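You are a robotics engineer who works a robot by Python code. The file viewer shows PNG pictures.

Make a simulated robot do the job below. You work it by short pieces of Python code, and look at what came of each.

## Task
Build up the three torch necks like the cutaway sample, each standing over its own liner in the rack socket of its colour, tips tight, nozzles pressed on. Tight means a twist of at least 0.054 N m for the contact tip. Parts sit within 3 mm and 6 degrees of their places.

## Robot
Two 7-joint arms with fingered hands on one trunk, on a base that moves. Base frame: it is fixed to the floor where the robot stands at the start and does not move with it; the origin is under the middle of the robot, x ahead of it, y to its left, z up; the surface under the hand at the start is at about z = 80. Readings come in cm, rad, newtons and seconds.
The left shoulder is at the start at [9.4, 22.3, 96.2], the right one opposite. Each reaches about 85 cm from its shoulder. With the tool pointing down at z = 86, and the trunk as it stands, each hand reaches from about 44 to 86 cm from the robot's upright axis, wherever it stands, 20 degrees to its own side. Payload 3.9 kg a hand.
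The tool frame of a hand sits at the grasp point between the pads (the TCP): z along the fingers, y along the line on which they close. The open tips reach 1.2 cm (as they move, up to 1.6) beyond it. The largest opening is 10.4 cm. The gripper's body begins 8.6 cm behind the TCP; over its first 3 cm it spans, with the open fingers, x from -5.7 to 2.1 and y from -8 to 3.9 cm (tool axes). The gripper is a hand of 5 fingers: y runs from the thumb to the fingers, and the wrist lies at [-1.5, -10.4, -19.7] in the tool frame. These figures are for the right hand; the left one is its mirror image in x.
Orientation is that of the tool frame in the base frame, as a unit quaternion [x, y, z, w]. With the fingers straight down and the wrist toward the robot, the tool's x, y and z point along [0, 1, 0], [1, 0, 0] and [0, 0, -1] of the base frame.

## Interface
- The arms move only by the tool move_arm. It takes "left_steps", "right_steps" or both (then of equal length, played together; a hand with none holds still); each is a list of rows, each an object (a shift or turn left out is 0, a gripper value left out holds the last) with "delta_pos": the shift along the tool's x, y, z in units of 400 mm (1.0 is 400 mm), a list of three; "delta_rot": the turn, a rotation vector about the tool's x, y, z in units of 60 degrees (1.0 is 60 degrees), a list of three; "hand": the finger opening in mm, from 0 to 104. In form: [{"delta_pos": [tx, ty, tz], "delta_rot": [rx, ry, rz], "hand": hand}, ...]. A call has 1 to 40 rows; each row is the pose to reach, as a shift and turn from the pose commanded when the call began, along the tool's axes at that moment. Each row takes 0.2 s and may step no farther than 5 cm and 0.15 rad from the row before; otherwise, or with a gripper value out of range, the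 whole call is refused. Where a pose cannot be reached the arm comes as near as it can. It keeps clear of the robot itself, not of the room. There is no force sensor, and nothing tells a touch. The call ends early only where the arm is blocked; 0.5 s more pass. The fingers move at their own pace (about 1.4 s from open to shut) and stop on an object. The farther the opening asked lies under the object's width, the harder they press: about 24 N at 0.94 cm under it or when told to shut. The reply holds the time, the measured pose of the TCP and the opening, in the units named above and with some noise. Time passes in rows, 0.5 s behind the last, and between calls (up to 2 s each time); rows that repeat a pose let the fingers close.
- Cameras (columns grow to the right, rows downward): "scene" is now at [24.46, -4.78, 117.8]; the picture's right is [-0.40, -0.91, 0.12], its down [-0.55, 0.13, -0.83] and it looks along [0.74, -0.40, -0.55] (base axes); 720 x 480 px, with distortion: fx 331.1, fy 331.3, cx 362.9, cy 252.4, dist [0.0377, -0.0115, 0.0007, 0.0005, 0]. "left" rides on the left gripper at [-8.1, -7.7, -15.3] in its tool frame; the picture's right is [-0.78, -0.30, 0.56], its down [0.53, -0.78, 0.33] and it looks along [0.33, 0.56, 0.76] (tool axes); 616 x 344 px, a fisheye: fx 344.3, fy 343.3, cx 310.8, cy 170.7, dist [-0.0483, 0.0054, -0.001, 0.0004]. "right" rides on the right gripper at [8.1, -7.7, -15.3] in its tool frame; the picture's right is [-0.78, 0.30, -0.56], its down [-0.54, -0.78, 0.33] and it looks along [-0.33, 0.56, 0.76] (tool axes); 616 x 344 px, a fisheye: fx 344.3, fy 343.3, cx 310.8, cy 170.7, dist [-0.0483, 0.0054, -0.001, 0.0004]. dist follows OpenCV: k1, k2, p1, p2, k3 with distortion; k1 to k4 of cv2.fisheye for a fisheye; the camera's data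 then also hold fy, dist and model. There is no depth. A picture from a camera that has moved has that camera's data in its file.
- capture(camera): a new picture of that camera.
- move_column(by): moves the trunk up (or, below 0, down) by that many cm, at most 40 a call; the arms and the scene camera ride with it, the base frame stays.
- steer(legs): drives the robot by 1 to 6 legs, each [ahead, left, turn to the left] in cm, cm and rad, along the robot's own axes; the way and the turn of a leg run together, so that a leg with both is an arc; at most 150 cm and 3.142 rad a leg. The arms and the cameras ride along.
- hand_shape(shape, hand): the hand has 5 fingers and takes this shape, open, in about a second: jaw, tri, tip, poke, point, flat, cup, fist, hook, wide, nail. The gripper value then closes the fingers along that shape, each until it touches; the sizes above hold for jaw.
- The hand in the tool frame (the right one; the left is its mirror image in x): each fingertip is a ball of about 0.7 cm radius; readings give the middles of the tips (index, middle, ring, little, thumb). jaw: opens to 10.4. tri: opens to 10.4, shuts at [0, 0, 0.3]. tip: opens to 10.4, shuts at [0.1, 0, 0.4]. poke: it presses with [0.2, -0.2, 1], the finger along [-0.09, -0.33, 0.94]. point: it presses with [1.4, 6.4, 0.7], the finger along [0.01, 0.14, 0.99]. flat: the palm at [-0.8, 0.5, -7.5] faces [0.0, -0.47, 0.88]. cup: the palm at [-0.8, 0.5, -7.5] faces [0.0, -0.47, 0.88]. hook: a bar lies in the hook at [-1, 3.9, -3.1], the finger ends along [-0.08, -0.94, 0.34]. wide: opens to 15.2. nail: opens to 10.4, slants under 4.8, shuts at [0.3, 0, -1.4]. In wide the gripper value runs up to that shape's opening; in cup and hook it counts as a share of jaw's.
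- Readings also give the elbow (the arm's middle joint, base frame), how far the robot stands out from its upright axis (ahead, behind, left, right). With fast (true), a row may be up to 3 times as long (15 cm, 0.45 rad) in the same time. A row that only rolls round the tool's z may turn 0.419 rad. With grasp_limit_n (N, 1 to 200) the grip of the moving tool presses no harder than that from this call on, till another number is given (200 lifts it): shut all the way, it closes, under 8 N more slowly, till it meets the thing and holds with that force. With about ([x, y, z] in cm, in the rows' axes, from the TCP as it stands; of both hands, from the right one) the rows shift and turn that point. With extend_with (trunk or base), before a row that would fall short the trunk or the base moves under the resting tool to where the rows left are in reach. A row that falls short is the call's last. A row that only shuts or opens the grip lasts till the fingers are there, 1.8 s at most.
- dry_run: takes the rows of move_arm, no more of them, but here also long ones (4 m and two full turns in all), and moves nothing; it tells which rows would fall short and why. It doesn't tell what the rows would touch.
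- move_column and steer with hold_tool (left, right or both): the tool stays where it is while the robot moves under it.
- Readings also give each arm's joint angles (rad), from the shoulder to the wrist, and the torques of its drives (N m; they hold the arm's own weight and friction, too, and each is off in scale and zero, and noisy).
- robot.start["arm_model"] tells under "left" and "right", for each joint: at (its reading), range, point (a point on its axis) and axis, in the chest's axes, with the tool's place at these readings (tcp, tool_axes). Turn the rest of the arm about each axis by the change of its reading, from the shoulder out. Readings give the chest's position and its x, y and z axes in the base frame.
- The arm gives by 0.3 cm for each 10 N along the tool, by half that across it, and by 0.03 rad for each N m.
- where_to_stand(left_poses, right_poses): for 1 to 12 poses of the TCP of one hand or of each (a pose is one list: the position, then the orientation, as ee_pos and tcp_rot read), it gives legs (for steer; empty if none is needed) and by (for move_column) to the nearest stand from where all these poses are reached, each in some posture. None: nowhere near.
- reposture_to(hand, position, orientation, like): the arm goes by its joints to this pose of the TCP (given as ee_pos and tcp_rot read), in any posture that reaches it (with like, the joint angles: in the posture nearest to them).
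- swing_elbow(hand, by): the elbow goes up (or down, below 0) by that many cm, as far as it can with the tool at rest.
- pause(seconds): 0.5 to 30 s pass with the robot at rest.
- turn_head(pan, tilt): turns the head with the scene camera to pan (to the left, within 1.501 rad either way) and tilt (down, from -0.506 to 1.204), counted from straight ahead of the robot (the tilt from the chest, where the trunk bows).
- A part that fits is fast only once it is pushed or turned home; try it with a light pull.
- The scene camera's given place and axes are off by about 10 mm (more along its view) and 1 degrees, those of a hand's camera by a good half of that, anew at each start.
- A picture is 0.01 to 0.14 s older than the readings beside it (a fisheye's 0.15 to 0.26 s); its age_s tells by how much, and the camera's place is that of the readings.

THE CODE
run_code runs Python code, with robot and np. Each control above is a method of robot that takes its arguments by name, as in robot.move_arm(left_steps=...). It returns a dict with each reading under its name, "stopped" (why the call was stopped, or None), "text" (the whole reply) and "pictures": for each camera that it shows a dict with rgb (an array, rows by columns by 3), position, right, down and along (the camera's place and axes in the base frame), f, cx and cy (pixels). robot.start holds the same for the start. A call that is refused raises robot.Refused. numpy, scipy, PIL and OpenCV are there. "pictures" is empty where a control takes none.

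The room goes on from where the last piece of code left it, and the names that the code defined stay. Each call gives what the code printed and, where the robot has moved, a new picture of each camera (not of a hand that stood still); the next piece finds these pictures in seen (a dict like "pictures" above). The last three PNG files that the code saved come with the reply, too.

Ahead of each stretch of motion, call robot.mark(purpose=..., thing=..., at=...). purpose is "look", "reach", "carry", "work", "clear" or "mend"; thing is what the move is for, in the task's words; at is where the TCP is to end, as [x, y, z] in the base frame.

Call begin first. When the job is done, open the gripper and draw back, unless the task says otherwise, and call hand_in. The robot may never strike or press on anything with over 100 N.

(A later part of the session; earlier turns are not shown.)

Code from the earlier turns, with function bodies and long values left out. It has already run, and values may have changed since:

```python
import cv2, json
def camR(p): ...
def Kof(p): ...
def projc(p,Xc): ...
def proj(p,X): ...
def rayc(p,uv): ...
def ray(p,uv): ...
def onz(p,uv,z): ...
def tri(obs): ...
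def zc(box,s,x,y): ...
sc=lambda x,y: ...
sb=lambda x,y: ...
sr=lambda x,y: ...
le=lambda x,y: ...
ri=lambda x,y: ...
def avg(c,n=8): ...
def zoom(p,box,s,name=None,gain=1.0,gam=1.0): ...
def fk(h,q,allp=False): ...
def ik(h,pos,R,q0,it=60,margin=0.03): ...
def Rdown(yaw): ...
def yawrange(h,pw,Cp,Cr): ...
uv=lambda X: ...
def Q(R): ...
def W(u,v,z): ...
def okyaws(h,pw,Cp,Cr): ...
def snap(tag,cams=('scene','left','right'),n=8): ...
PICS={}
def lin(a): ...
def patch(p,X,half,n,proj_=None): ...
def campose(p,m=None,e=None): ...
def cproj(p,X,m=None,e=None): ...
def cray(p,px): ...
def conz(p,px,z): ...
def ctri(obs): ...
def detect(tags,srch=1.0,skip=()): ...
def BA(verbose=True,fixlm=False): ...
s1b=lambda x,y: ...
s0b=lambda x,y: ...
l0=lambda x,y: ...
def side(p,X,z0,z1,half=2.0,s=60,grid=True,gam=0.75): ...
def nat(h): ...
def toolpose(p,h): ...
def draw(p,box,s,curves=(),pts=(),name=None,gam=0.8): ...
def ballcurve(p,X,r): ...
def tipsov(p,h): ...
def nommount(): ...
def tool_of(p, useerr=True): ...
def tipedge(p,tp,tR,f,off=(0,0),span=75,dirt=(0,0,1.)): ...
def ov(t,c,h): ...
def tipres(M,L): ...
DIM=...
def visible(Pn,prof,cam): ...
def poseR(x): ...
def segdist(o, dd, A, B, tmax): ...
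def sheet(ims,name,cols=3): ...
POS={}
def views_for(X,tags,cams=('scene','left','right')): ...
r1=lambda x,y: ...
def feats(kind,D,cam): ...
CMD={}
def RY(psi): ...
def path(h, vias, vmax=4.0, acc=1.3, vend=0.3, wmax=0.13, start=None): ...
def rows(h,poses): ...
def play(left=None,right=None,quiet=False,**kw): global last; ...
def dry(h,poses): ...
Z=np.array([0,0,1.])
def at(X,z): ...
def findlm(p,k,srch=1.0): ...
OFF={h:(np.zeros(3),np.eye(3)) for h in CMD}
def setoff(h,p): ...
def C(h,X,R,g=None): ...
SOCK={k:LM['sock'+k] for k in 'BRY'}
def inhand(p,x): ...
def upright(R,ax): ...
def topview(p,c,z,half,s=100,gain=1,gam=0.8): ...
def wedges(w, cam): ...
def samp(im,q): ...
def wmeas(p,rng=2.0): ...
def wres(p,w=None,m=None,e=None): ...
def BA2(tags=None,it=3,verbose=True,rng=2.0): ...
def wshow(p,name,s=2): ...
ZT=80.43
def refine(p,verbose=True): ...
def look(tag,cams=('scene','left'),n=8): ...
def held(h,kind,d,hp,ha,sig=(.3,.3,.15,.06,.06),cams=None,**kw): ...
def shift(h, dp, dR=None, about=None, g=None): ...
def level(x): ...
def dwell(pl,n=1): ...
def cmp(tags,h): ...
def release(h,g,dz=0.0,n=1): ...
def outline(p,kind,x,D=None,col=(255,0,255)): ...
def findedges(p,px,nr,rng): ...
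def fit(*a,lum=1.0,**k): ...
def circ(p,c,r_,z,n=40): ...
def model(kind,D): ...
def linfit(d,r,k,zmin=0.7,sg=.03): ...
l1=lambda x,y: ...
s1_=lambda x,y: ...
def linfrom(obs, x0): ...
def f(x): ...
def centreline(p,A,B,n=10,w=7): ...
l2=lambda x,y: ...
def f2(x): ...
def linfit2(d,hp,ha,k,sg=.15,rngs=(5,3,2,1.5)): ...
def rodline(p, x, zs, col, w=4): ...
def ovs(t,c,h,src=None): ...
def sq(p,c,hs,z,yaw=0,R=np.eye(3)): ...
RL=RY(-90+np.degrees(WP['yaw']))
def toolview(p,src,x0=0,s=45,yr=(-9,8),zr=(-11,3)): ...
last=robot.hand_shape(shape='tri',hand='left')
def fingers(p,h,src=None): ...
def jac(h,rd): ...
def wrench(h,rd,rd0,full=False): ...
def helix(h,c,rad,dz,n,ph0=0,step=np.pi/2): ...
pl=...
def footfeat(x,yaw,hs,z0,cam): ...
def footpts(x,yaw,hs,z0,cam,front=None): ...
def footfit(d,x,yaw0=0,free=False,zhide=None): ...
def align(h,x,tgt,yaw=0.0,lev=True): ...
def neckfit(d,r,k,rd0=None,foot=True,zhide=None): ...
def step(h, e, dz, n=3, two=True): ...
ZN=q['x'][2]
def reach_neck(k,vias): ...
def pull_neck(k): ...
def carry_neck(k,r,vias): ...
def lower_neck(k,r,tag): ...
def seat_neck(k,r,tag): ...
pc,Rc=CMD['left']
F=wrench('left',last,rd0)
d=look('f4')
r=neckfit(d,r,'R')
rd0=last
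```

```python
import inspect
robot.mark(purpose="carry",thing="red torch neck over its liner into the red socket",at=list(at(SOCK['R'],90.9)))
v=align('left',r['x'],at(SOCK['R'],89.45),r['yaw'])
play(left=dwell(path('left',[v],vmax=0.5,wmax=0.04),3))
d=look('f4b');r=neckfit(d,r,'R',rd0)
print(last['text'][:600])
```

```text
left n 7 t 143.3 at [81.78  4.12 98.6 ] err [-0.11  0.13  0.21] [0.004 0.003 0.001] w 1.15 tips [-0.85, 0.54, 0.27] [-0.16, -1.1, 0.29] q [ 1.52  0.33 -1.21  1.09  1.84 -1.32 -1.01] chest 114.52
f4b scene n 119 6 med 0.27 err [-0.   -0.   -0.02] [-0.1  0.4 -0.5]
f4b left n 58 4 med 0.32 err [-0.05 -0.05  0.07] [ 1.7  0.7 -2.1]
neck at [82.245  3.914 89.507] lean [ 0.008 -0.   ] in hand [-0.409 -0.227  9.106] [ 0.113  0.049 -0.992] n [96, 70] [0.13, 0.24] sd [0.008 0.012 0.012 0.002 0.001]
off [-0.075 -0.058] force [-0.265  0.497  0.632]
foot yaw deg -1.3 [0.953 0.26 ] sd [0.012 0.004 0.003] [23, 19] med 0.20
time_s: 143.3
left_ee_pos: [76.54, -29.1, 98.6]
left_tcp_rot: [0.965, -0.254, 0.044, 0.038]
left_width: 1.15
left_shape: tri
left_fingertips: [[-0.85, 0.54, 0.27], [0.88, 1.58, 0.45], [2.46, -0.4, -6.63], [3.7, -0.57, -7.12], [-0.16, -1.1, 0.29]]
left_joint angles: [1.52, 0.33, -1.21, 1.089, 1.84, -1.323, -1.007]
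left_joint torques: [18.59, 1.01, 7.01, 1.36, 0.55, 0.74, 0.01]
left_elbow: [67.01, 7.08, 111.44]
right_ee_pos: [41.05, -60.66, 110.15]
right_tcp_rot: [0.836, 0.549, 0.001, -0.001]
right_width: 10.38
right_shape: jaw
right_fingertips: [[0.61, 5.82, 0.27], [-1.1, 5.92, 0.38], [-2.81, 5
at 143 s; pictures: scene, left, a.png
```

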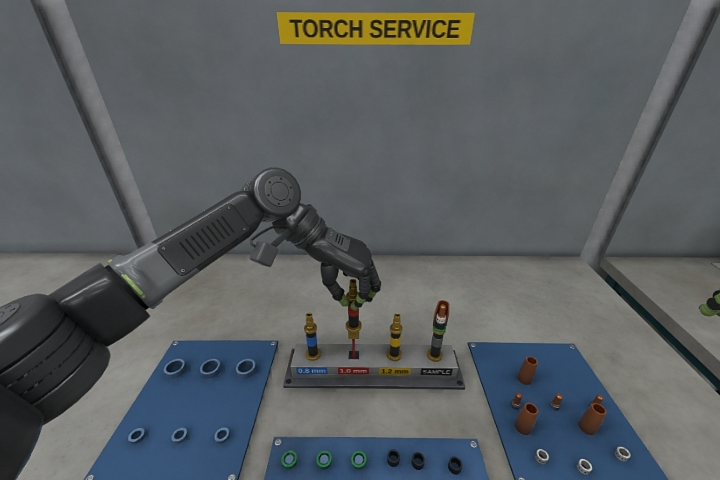

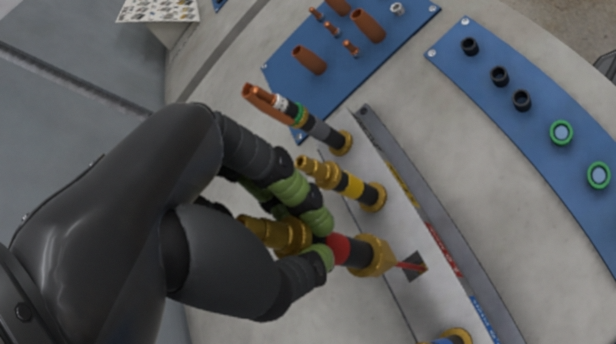

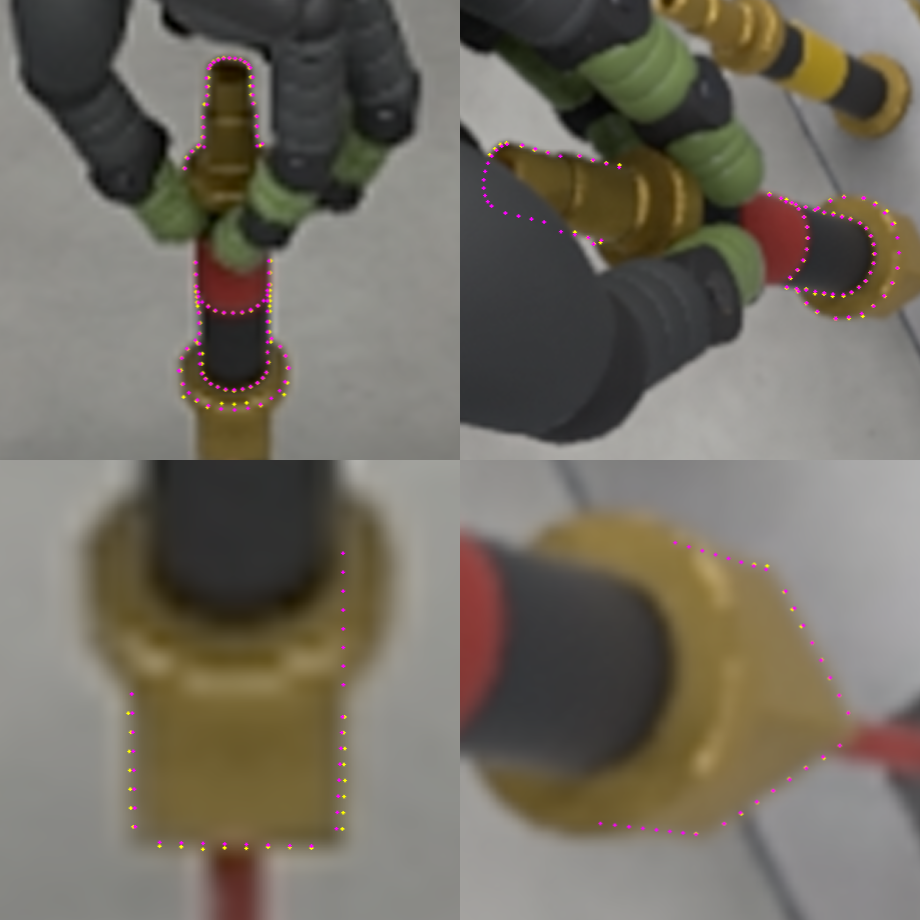

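```python
r=lower_neck('R',r,'f5')
```

```text
left n 3 t 144.3 at [81.72  4.18 97.3 ] err [-0.16  0.14  0.22] [0.001 0.    0.003] w 1.25 tips [-0.82, 0.74, 0.33] [-0.16, -1.1, 0.29] q [ 1.49  0.35 -1.21  1.13  1.81 -1.28 -0.99] chest 114.52
[-0.395  1.247  1.527]
left n 8 t 146.0 at [81.67  4.25 93.39] err [-0.21  0.21  0.11] [0.001 0.    0.003] w 1.23 tips [-0.82, 0.74, 0.33] [0.06, -1.16, 0.2] q [ 1.44  0.35 -1.24  1.13  1.8  -1.22 -1.02] chest 114.57
f5 scene n 103 5 med 0.27 err [-0.01 -0.02 -0.01] [ 0.1  0.1 -0.6]
f5 left n 53 2 med 0.52 err [ 0.01  0.02 -0.02] [0.8 0.5 0.4]
neck at [82.455  3.829 84.263] lean [-0.019  0.016] in hand [-0.246 -0.131  9.158] [ 0.097  0.037 -0.995] n [95, 72] [0.17, 0.23] sd [0.009 0.013 0.014 0.002 0.001]
off [ 0.135 -0.143] force [-0.469  0.412  0.659]
foot yaw deg 3.2 [0.99 0.26] sd [0.012 0.006 0.003] [22, 20] med 0.10
at 146 s; pictures: scene, left, a.png
```

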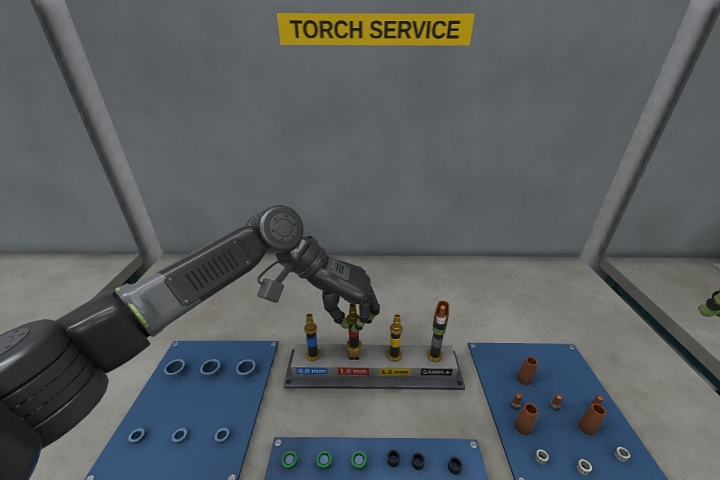

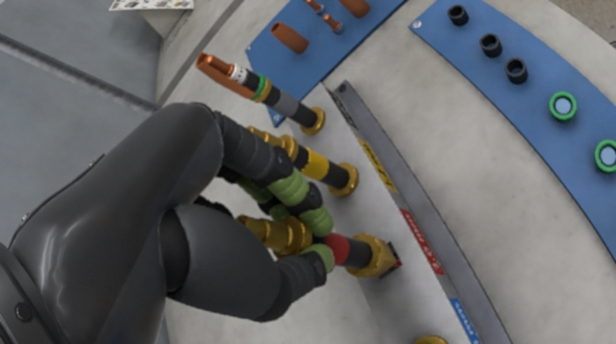

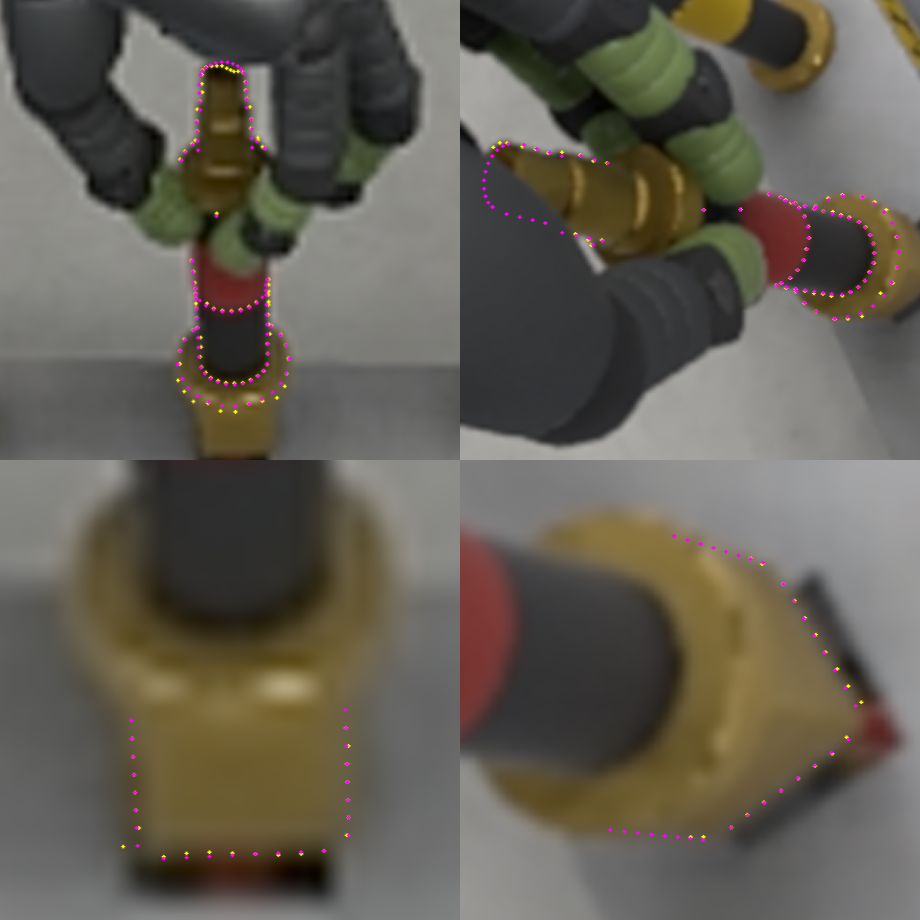

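```python
v=align('left',r['x'],at(SOCK['R'],84.1),r['yaw']*0.8,lev=False)
p0,R0=CMD['left']
play(left=dwell([((p0+2*v[0])/3,v[1],None),v],3))
d=look('f6a');r=neckfit(d,r,'R',rd0)
```

```text
left n 5 t 147.1 at [81.57  4.48 93.24] err [-0.19  0.28  0.12] [0.005 0.001 0.   ] w 1.2 tips [-0.88, 0.76, 0.4] [0.06, -1.16, 0.2] q [ 1.43  0.35 -1.24  1.11  1.82 -1.25 -1.08] chest 114.57
f6a scene n 102 5 med 0.25 err [-0.01 -0.01 -0.01] [ 0.1  0.  -0.7]
f6a left n 47 2 med 0.30 err [-0.12 -0.    0.07] [ 1.3  1.2 -1.4]
neck at [82.348  4.087 84.164] lean [-0.022  0.012] in hand [-0.177 -0.161  9.154] [ 0.092  0.042 -0.995] n [96, 70] [0.18, 0.23] sd [0.008 0.013 0.014 0.002 0.001]
off [0.028 0.116] force [-0.405 -0.45  -0.271]
foot yaw deg -1.3 [0.98 0.26] sd [0.013 0.006 0.003] [22, 20] med 0.12
at 147 s; pictures: scene, a.png
```

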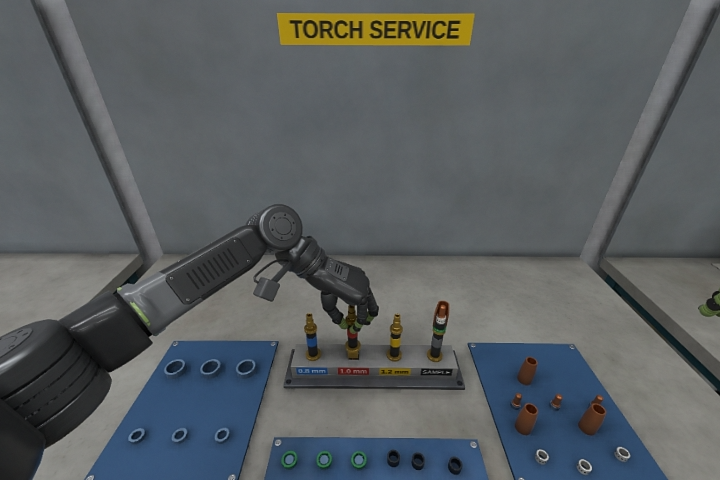

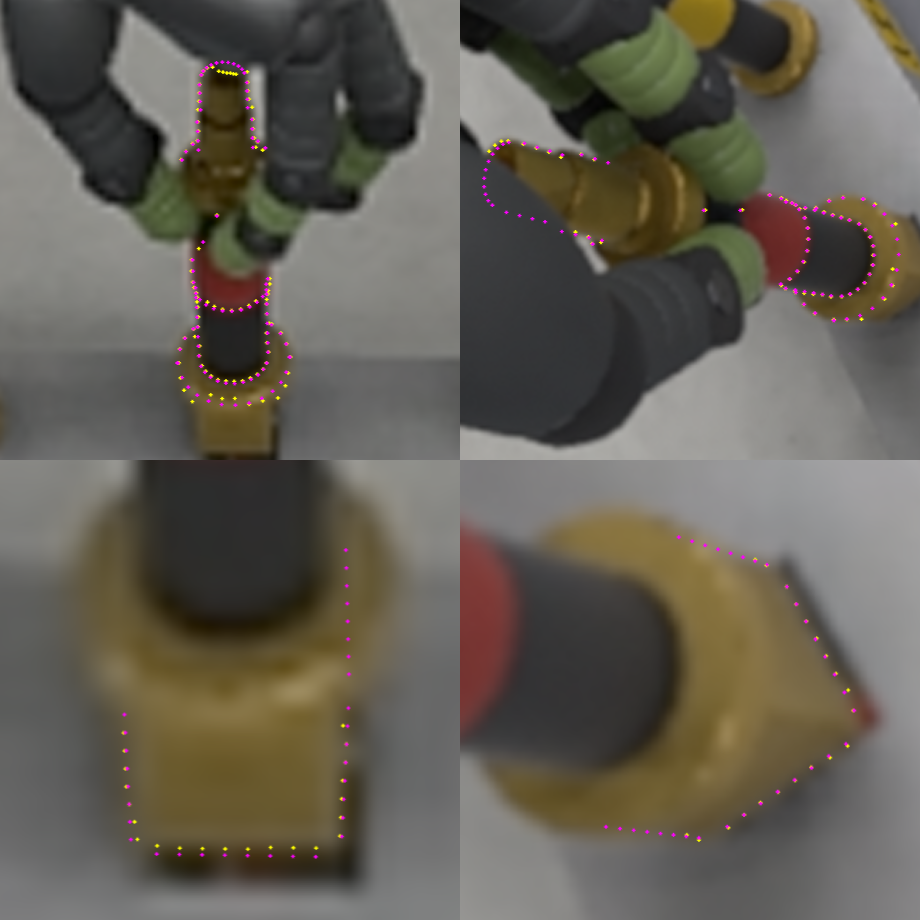

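```python
e=-r['off'];play(left=dwell([shift('left',e-0.05*Z),shift('left',e-0.15*Z),shift('left',e-0.42*Z),shift('left',e-0.75*Z)],2))
d=look('f6b');r=neckfit(d,r,'R',rd0,False)
```

```text
left n 6 t 148.4 at [81.67  4.49 92.6 ] err [-0.06  0.4   0.23] [0.005 0.001 0.   ] w 1.2 tips [-0.88, 0.76, 0.4] [0.06, -1.16, 0.2] q [ 1.42  0.34 -1.24  1.1   1.81 -1.24 -1.09] chest 114.57
f6b scene n 102 5 med 0.27 err [-0.01 -0.01 -0.01] [-0.   0.1 -0.7]
f6b left n 50 2 med 0.28 err [-0.03  0.04  0.07] [ 1.3  0.5 -0.7]
neck at [82.36   3.962 83.397] lean [-0.021  0.014] in hand [-0.193 -0.154  9.163] [ 0.093  0.04  -0.995] n [97, 71] [0.2, 0.21] sd [0.008 0.013 0.014 0.002 0.001]
off [ 0.04  -0.009] force [-0.696  0.154  0.194]
at 148 s; pictures: scene, left, a.png
```

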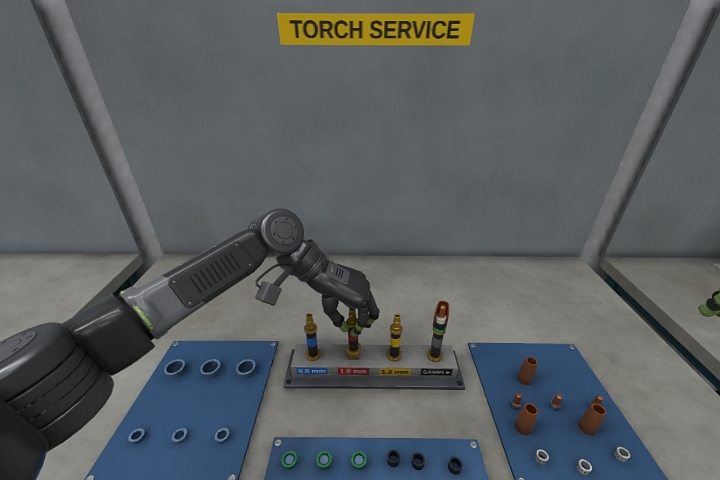

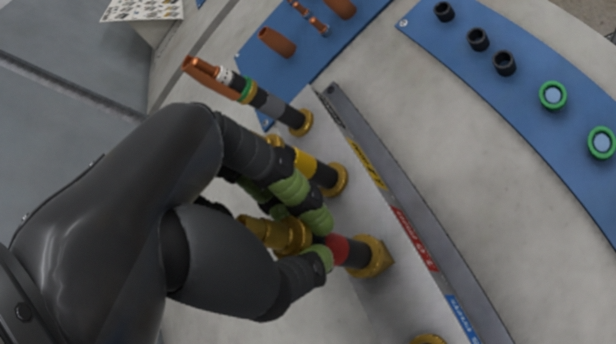

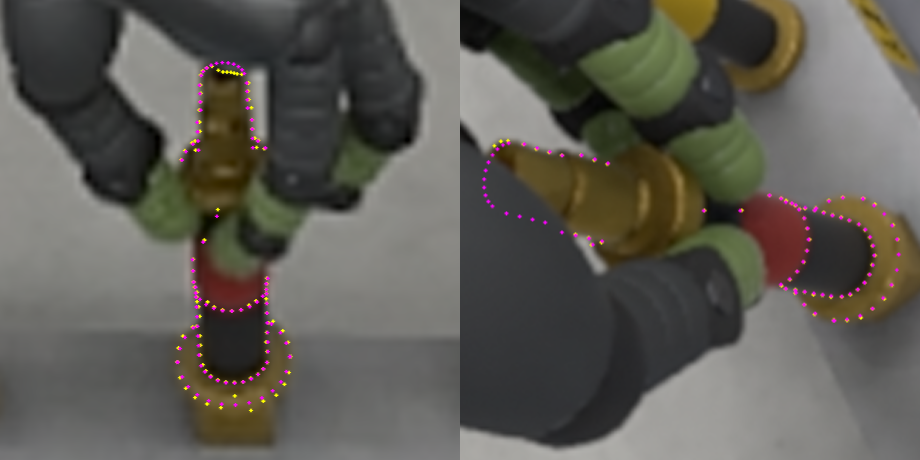

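```python
play(left=dwell(path('left',[shift('left',-r['off']*0.5+W(0.06,-0.04,0)+(ZN-0.15-r['x'][2])*Z)],vmax=0.5),2))
d=look('f6c');r=neckfit(d,r,'R',rd0,False)
```

```text
left n 6 t 149.7 at [81.58  4.28 90.82] err [-0.19  0.23  0.28] [0.003 0.001 0.002] w 1.21 tips [-0.88, 0.76, 0.4] [0.06, -1.16, 0.2] q [ 1.39  0.34 -1.24  1.09  1.8  -1.23 -1.11] chest 114.57
f6c scene n 104 6 med 0.27 err [-0.02 -0.02 -0.02] [-0.  -0.  -0.6]
f6c left n 51 2 med 0.29 err [-0.04 -0.01  0.01] [ 0.4  0.7 -0.6]
neck at [82.336  3.974 81.669] lean [-0.014  0.003] in hand [-0.246 -0.22   9.144] [ 0.102  0.05  -0.994] n [97, 73] [0.17, 0.25] sd [0.008 0.012 0.014 0.002 0.001]
off [0.016 0.002] force [-1.04  -0.259 -2.182]
at 150 s; pictures: scene, left, a.png
```

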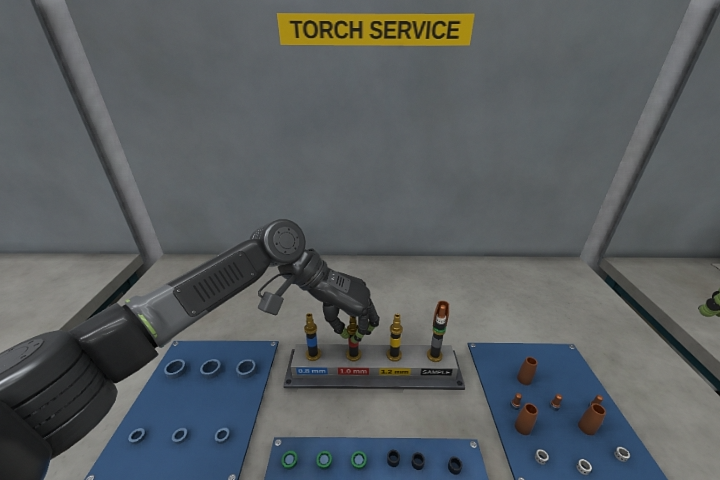

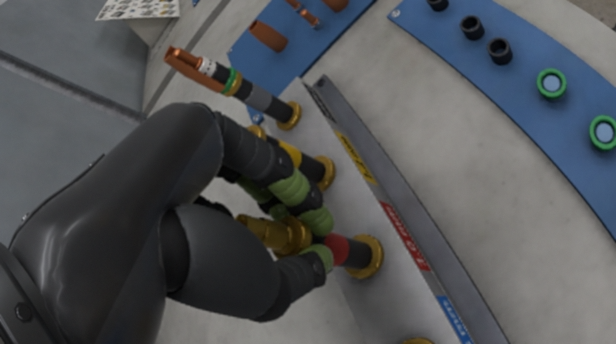

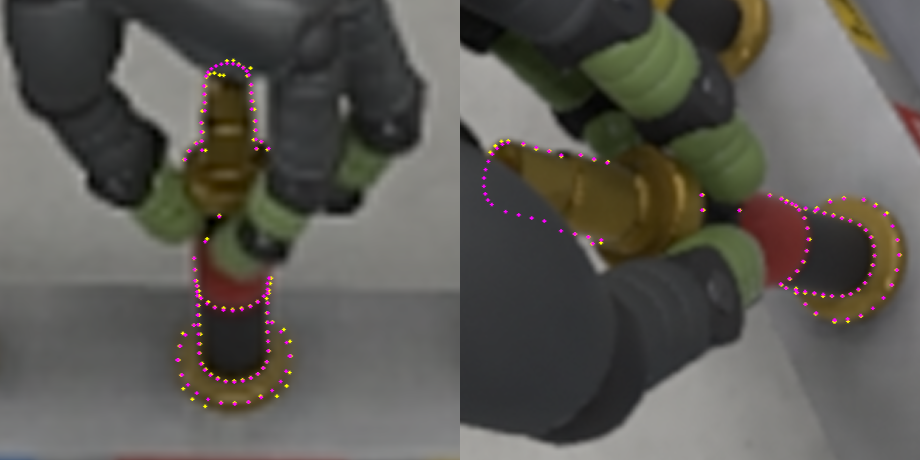

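```python
def bestviews(X,n=8,cams=('left','right','scene'),maxd=60):
    o=[]
    for t,dd in PICS.items():
        for c,p in dd.items():
            if c not in cams: continue
            try: ct,cR=campose(p)
            except Exception as e: continue
            if (X-ct)@cR[:,2]<=0: continue
            q=cproj(p,X[None])[0];H,Wd=p['rgb'].shape[:2]
            if 14<q[0]<Wd-14 and 14<q[1]<H-14:
                dv=X-ct;L=np.linalg.norm(dv);o.append((L,t,c,np.degrees(np.arcsin(-dv[2]/L)),q))
    return sorted(o,key=lambda a:a[0])[:n]
X=W(64.3,8.04,81.5)
bv=bestviews(X,40)
for b in bv: print(np.round(b[0],1),b[1],b[2],np.round(b[3]),np.round(b[4]))
```

```text
20.4 b18 left 56.0 [580.  15.]
20.9 b17 left 57.0 [582.  21.]
21.7 b16 left 58.0 [584.  28.]
22.6 b15 left 60.0 [581.  32.]
26.1 f6b left 67.0 [601. 142.]
26.8 f6a left 67.0 [599. 145.]
27.4 d13 left 58.0 [553.  97.]
28.4 b2 left 45.0 [592.  18.]
28.6 b1 left 45.0 [588.  17.]
28.8 d12 left 60.0 [553. 108.]
29.5 d11 left 61.0 [554. 113.]
29.8 d10 left 61.0 [552. 113.]
31.3 c2 left 40.0 [337.  51.]
31.4 c1 left 40.0 [336.  51.]
31.8 f4b left 71.0 [598. 175.]
32.6 f4 left 72.0 [595. 203.]
32.7 d9 left 64.0 [554. 135.]
34.9 d8 left 65.0 [543. 139.]
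36.0 d1 left 44.0 [449.  14.]
37.7 s1 scene 64.0 [306. 373.]
38.5 d2 left 47.0 [457.  36.]
38.5 d3 left 47.0 [457.  36.]
47.6 s0 left 66.0 [463. 156.]
53.8 s0 scene 42.0 [317. 300.]
56.2 s0 right 51.0 [141.  51.]
61.6 b14 scene 64.0 [324. 458.]
61.6 b12 scene 64.0 [324. 458.]
61.6 c4 scene 64.0 [324. 458.]
61.6 d5 scene 64.0 [324. 459.]
61.6 c5 scene 64.0 [324. 458.]
61.6 c6 scene 64.0 [324. 458.]
61.6 b15 scene 64.0 [324. 458.]
61.6 b17 scene 64.0 [324. 458.]
61.6 b16 scene 64.0 [324. 458.]
61.7 d6 scene 64.0 [324. 459.]
61.7 d13 scene 64.0 [324. 459.]
61.7 b10 scene 64.0 [324. 459.]
61.7 f4 scene 64.0 [324. 459.]
61.7 b3 scene 64.0 [324. 459.]
61.7 d7 scene 64.0 [324. 459.]
at 150 s; pictures: none, as the robot has not moved
```

```python
def crop(p,X,rad,size=400,gam=0.8,curves=(),pts=()):
    ct,cR=campose(p);q=cproj(p,X[None])[0]
    qs=cproj(p,X+rad*np.array([cR[:,0],-cR[:,0],cR[:,1],-cR[:,1]]));hs=abs(qs-q).max()
    return cv2.resize(draw(p,(q[0]-hs,q[1]-hs,q[0]+hs,q[1]+hs),size/(2*hs),curves=curves,pts=pts,gam=gam),(size,size))
X2=W(64.3,2.62,81.3)
bv=bestviews(X2,30,cams=('left',))
print([(round(b[0]),b[1],round(b[3])) for b in bv])
ims=[crop(PICS[t]['left'],X2,2.2) for t in ['f6c','f6b','c1','d1','b2','d13']]
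sheet(ims,'a.png',3)
XS=at(SOCK['S'],94.5)
bv=bestviews(XS,30,cams=('left','right'))
print([(round(b[0]),b[1],round(b[3])) for b in bv])
sheet([crop(PICS[b[1]][b[2]],XS,4,500) for b in bv[:20:4]]+[crop(PICS['f6c']['scene'],XS,4,500)],'b.png',3)
```

```text
[(24, 'c7', 58), (24, 'c6', 59), (25, 'c5', 60), (25, 'c4', 61), (26, 'f6c', 59), (27, 'c3', 63), (28, 'f6b', 60), (28, 'f5', 62), (28, 'f6a', 61), (30, 'd13', 51), (31, 'd12', 53), (32, 'd11', 54), (32, 'd10', 54), (33, 'f4b', 66), (34, 'f4', 68), (35, 'd9', 58), (36, 'c2', 35), (36, 'c1', 35), (37, 'd8', 59), (47, 's0', 67)]
[(13, 'a8', 35), (14, 'a7', 40), (15, 'a6', 47), (15, 'a5', 47), (20, 'e5c', 30), (21, 'e5b', 34), (22, 'e5a', 36), (22, 'e4', 36), (25, 'e3', 47), (26, 'c4', 20), (27, 'c3', 25), (28, 'f6c', 19), (29, 'f5', 24), (29, 'f6b', 22), (29, 'f6a', 24), (31, 'f4', 35), (31, 'f4b', 33), (34, 's2', 64), (34, 's1', 64), (34, 's3', 64), (36, 'd9', 27), (37, 'd8', 30), (52, 's0', 36)]
at 150 s; pictures: a.png, b.png
```

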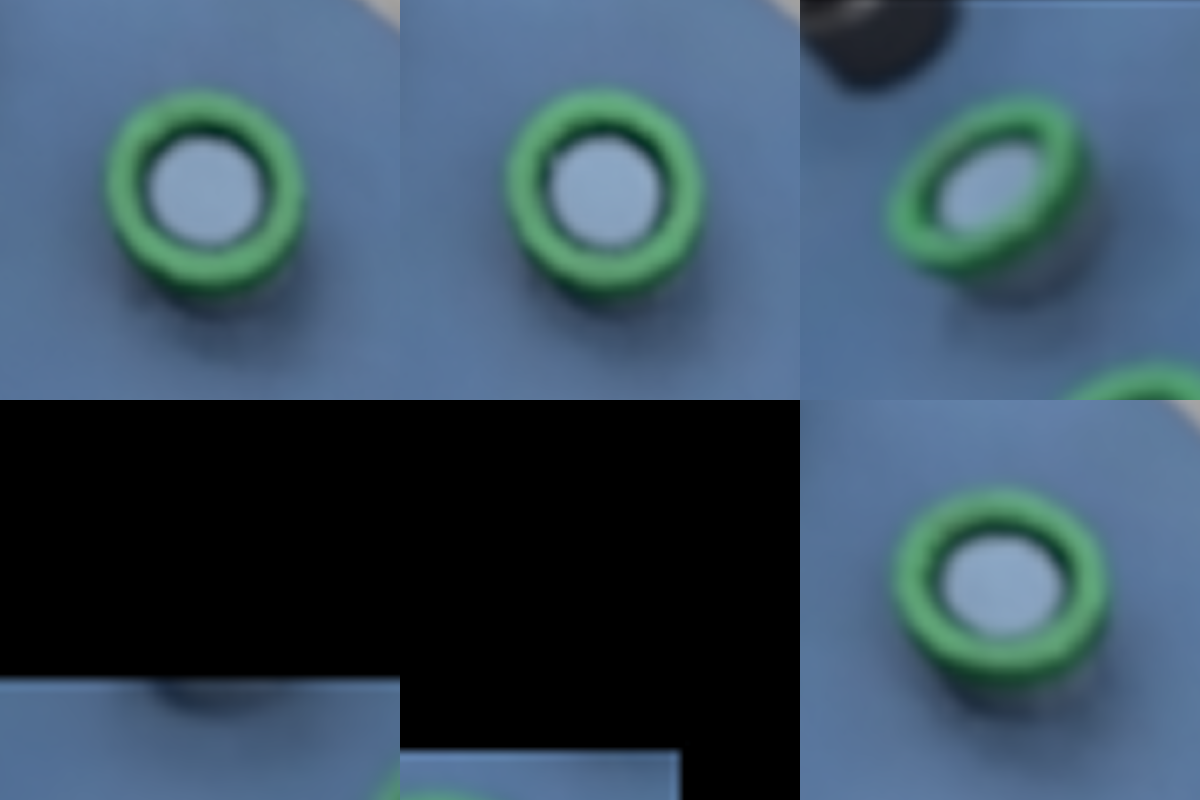

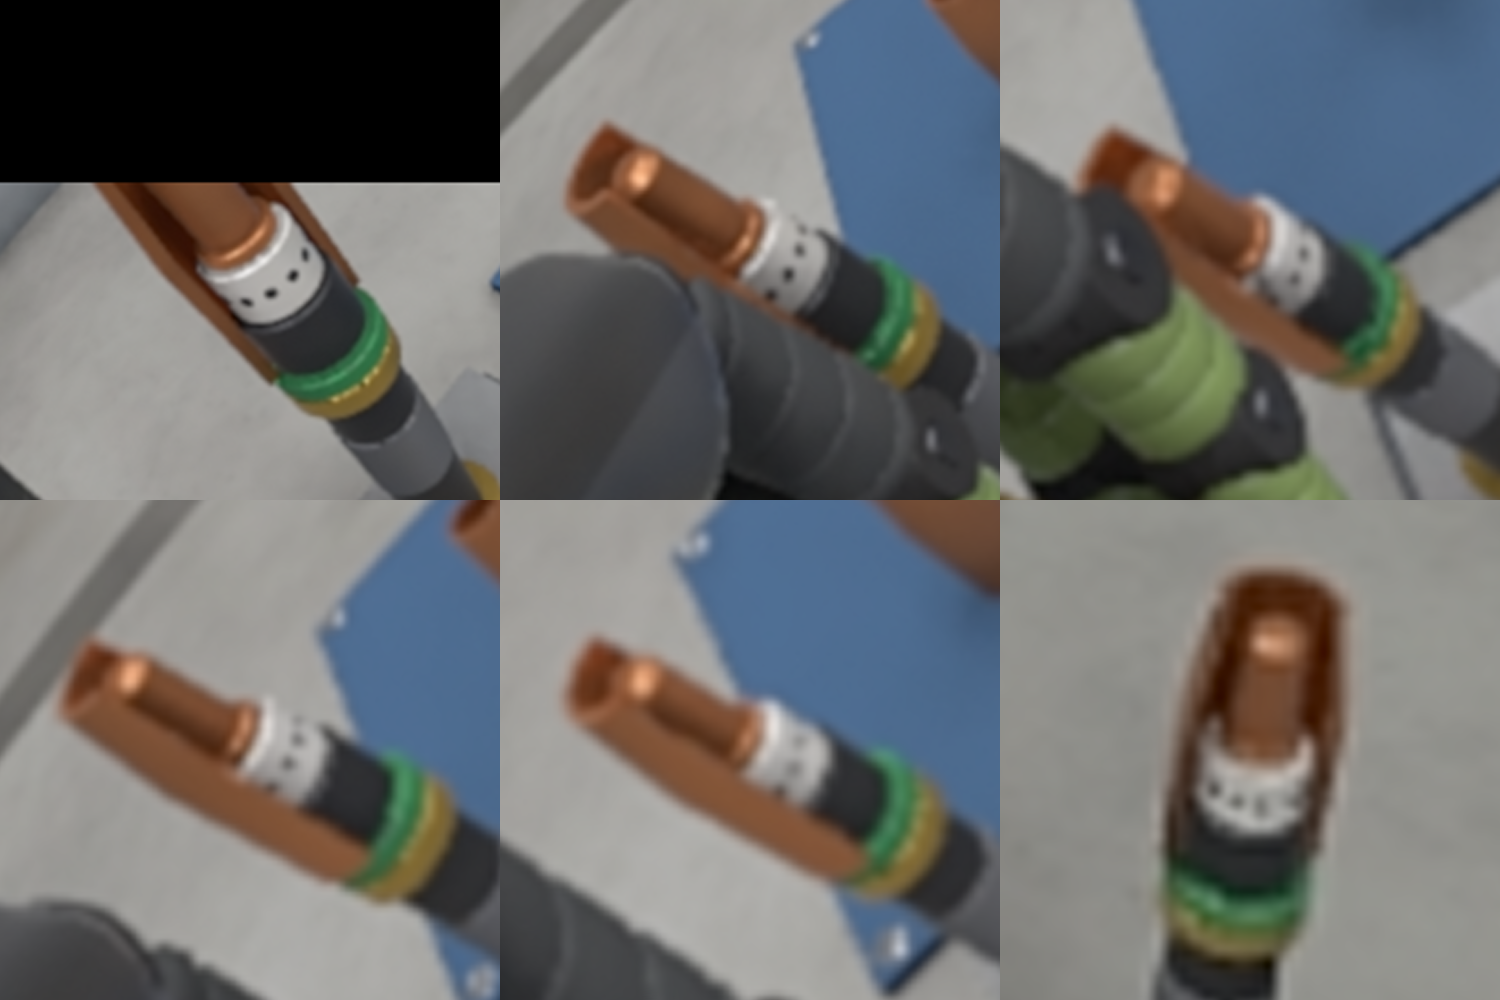

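```python
_model_prev=model
def model(kind,D):
    if kind=='seal':
        g=type('D',(),D);c=0.045
        prof=np.array([(g.ri+.1,0),(g.ro-.1,0),(g.ro-c,c),(g.ro,.12),(g.ro,g.h-.12),(g.ro-c,g.h-c),(g.ro-.1,g.h),(g.ri+.1,g.h),(g.ri,g.h-.12),(g.ri,.12)])
        return prof,[(g.ro,0.4*g.h,g.ro,0.6*g.h,2)],[(g.ro-c+.002,g.h-c+.002,'f'),(g.ro-c+.002,c-.002,'n')]+([(g.ri+c-.002,g.h-c+.002,'n')] if D.get('inner') else [])
    return _model_prev(kind,D)
DIM['seal']=dict(ro=1.15,ri=0.8,h=0.4)
vs=[PICS[t]['left'] for t in ['f6c','c1','d13','c7','d9']]+[PICS['s1']['scene'],PICS['f6c']['scene']]
rr=fit('seal',vs,np.r_[W(64.3,2.62,81.3),0,0],sig=(1,1,1,.001,.001),free=('ro','h'),lum=0.3)
print(uv(rr['x'][:3]),rr['D'],rr['n'],rr['med'],rr['sd']);sheet(rr['ims'],'a.png',4)
```

```text
[64.287  2.661 81.533] {'ro': 1.204, 'ri': 0.8, 'h': 0.338} [26, 26, 26, 26, 26, 26, 26] [0.29, 0.25, 0.11, 0.29, 0.25, 0.21, 0.15] [0.004 0.004 0.013 0.001 0.001]
at 150 s; pictures: a.png
```

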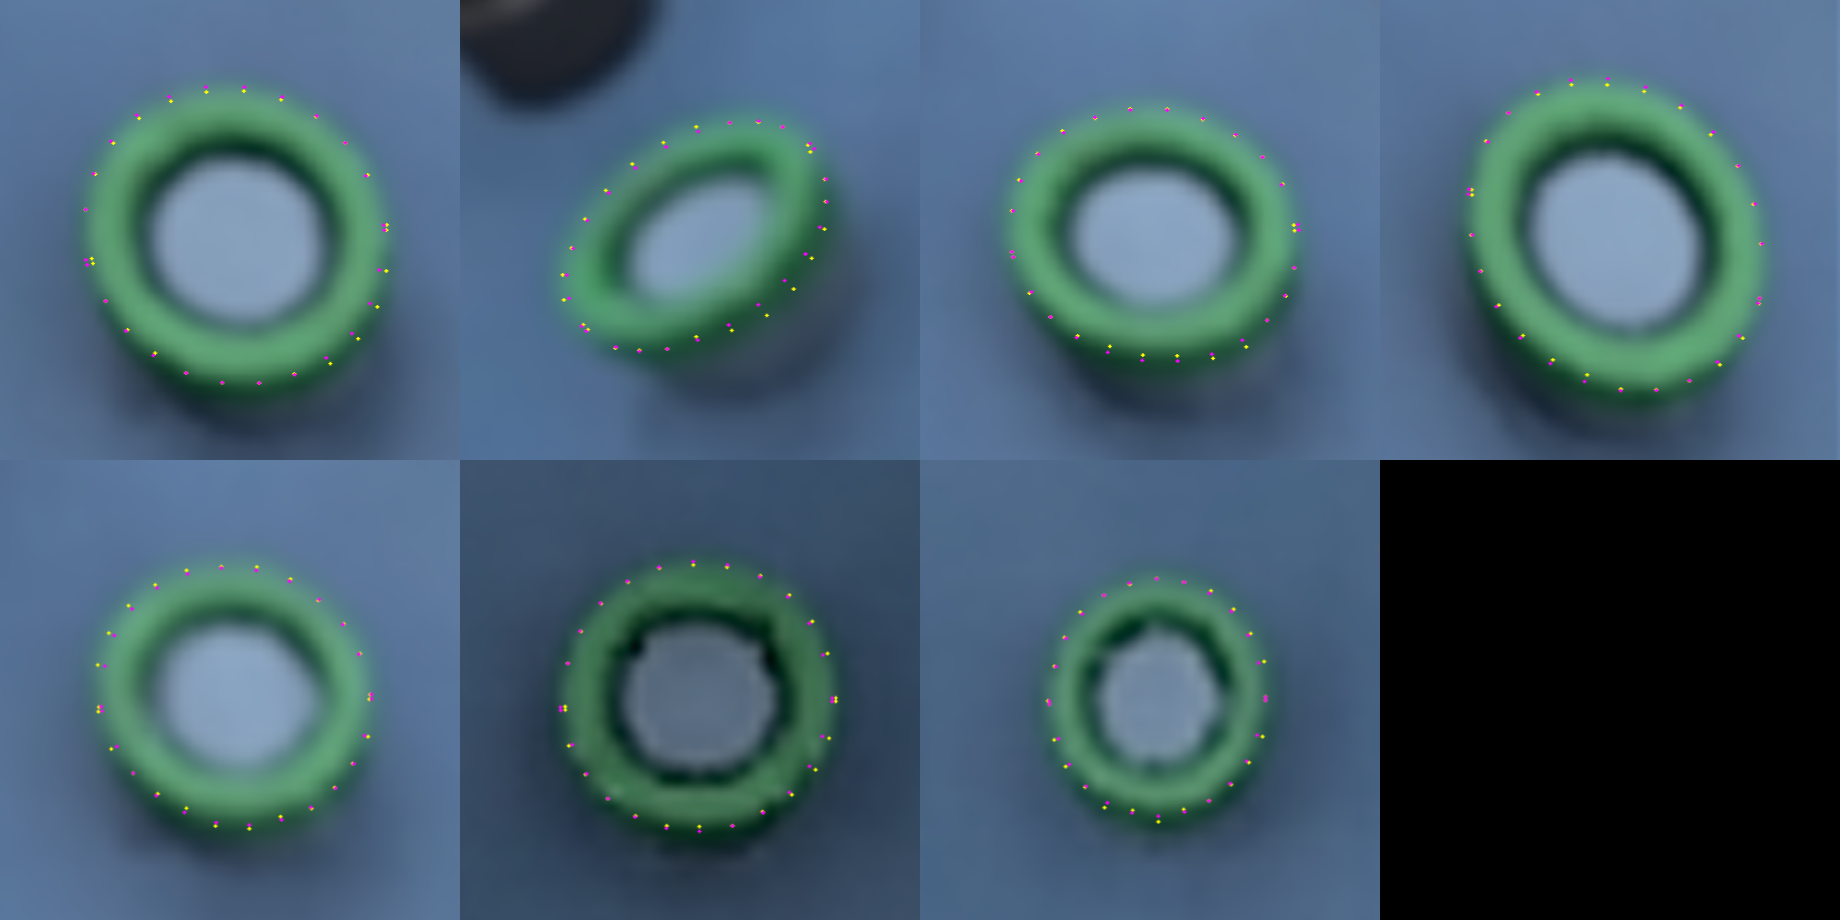

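```python
DIM['seal']=dict(ro=1.2,ri=0.82,h=0.4)
def inview(p,X,m=16):
    ct,cR=campose(p)
    if (X-ct)@cR[:,2]<=0: return False
    q=cproj(p,X[None])[0];H,Wd=p['rgb'].shape[:2];return m<q[0]<Wd-m and m<q[1]<H-m
ims=[]
for k,v in [('seal0',13.45),('seal1',8.04),('seal2',2.62)]:
    X=W(64.3,v,81.47)
    vs=[PICS[t]['left'] for t in ['f6c','c1','d13','c7','d9','b17','b2','d1']]+[PICS['s1']['scene'],PICS['f6c']['scene']]
    vs=[p for p in vs if inview(p,X,14)]
    rr=fit('seal',vs,np.r_[X,0,0],sig=(1,1,.02,.001,.001),lum=0.3);POS[k]=rr['x'][:3].copy()
    print(k,uv(rr['x'][:3]),rr['n'],rr['med']);ims+=[cv2.resize(i,(230,230)) for i in rr['ims'][:6]]+[np.zeros((230,230,3),np.uint8)]*(6-len(rr['ims'][:6]))
sheet(ims,'a.png',6)
ims=[]
for k,(u,v) in [('ins0',(64.79,-2.82)),('ins1',(64.44,-6.66)),('ins2',(63.86,-12.29))]:
    X=W(u,v,ZT)
    vs=[PICS[t]['left'] for t in ['f6c','c1','d13','c7','d9','e5c','e3']]+[PICS['s1']['scene'],PICS['f6c']['scene']]
    vs=[p for p in vs if inview(p,X+0.6*Z,12)]
    rr=fit('ins',vs,np.r_[X,0,0],sig=(1,1,.02,.001,.001),free=('ro','h'));POS[k]=rr['x'][:3].copy()
    print(k,uv(rr['x'][:3]),rr['D'],rr['n'],rr['med']);ims+=[cv2.resize(i,(230,230)) for i in rr['ims'][:7]]+[np.zeros((230,230,3),np.uint8)]*(7-len(rr['ims'][:7]))
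sheet(ims,'b.png',7)
```

```text
seal0 [64.275 13.474 81.487] [26, 26, 26, 25, 26, 26, 26] [0.2, 0.18, 0.11, 0.22, 0.19, 0.2, 0.1]
seal1 [64.284  8.05  81.467] [26, 26, 26, 21, 26, 26, 26, 26] [0.19, 0.19, 0.18, 0.42, 0.27, 0.19, 0.2, 0.19]
seal2 [64.288  2.658 81.487] [26, 26, 26, 26, 26, 26, 26] [0.32, 0.25, 0.15, 0.35, 0.22, 0.29, 0.19]
ins0 [64.729 -2.783 80.539] {'ro': 0.962, 'ri': 0.73, 'h': 1.318} [39, 37, 39, 39, 39, 39, 39, 39] [0.11, 0.59, 0.1, 0.5, 0.2, 0.11, 0.18, 0.11]
ins1 [64.375 -6.609 80.516] {'ro': 0.955, 'ri': 0.73, 'h': 1.331} [39, 39, 37, 39, 36, 39, 39] [0.19, 0.2, 0.41, 0.21, 0.21, 0.19, 0.1]
ins2 [ 63.826 -12.245  80.497] {'ro': 0.953, 'ri': 0.73, 'h': 1.355} [39, 38, 39, 39] [0.19, 0.25, 0.11, 0.19]
at 150 s; pictures: a.png, b.png
```

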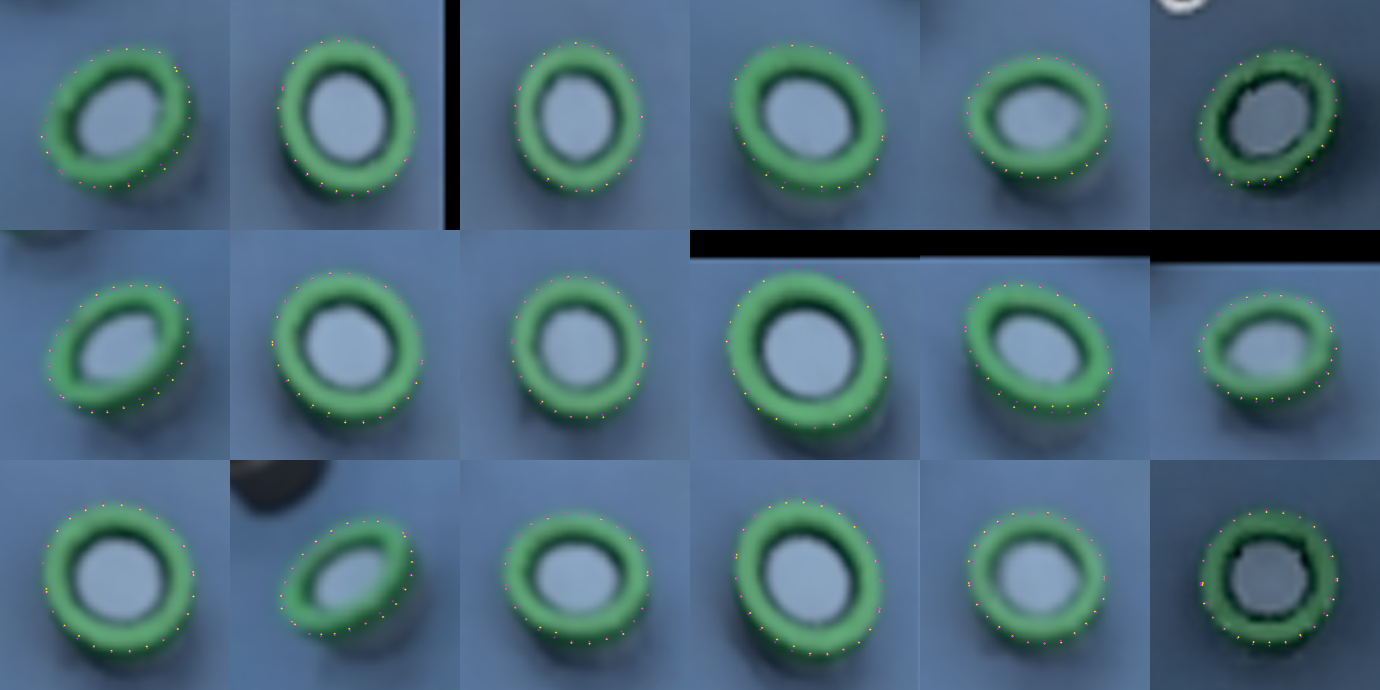

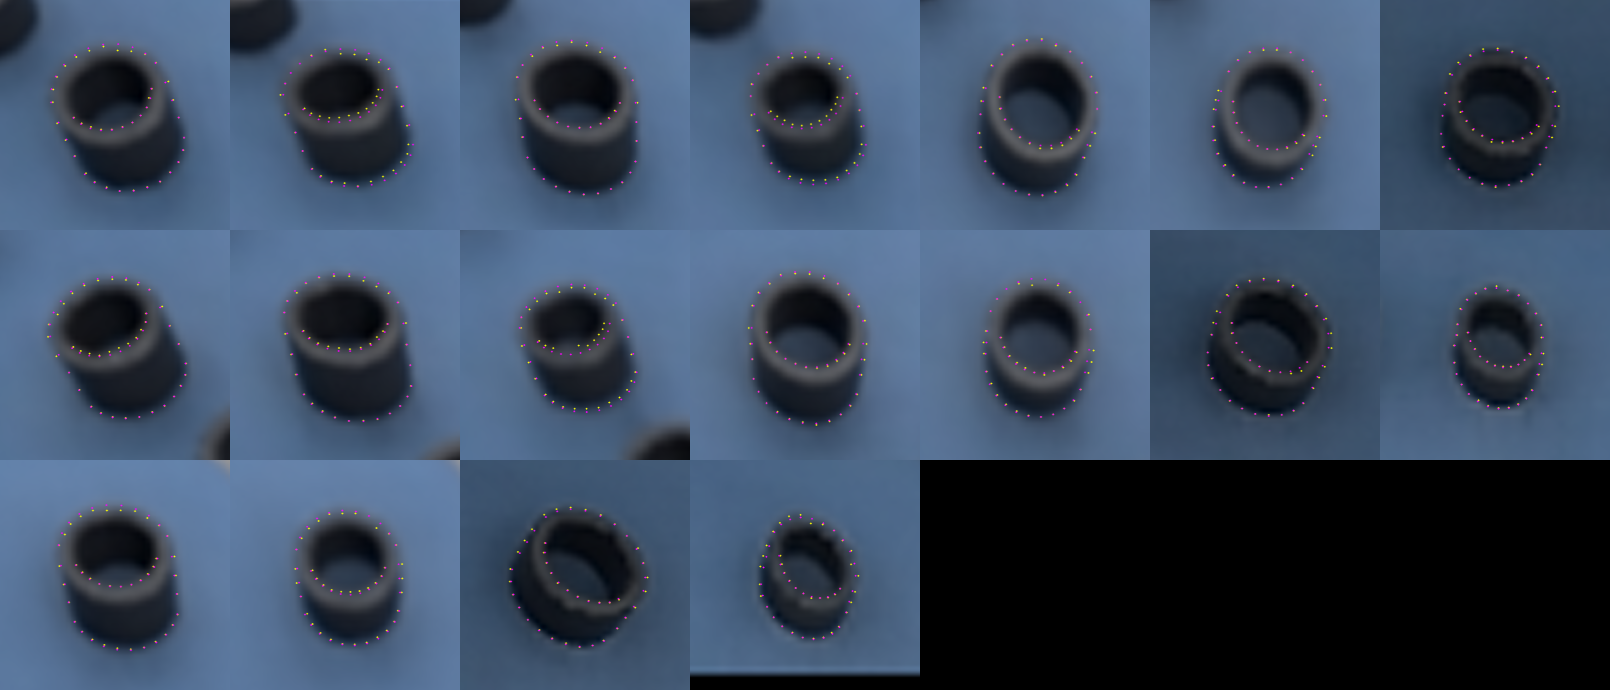

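```python
setoff('left',PICS['f6b']['left']) if False else None
print(uv(OFF['left']))
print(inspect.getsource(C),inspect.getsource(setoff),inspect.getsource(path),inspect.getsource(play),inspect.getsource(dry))
p0,R0=CMD['left']
G=POS['seal1']+0.2*Z
pl=path('left',[(p0+4.5*Z,R0,32),C('left',W(78,4.6,96.5),RL,32),C('left',at(G,89),RL,32)],vmax=3.0)
print(len(pl));print(dry('left',pl))
for k in ['seal0','seal1','ins0','ins2']:
    print(k,dry('left',[C('left',at(POS[k],81.8),RL,32)]))
```

```text
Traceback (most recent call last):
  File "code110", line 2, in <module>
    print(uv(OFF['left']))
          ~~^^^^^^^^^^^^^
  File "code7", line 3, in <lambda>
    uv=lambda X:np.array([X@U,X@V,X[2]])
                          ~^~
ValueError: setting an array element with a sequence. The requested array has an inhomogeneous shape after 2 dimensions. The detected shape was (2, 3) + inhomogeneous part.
at 150 s; pictures: none, as the robot has not moved
```

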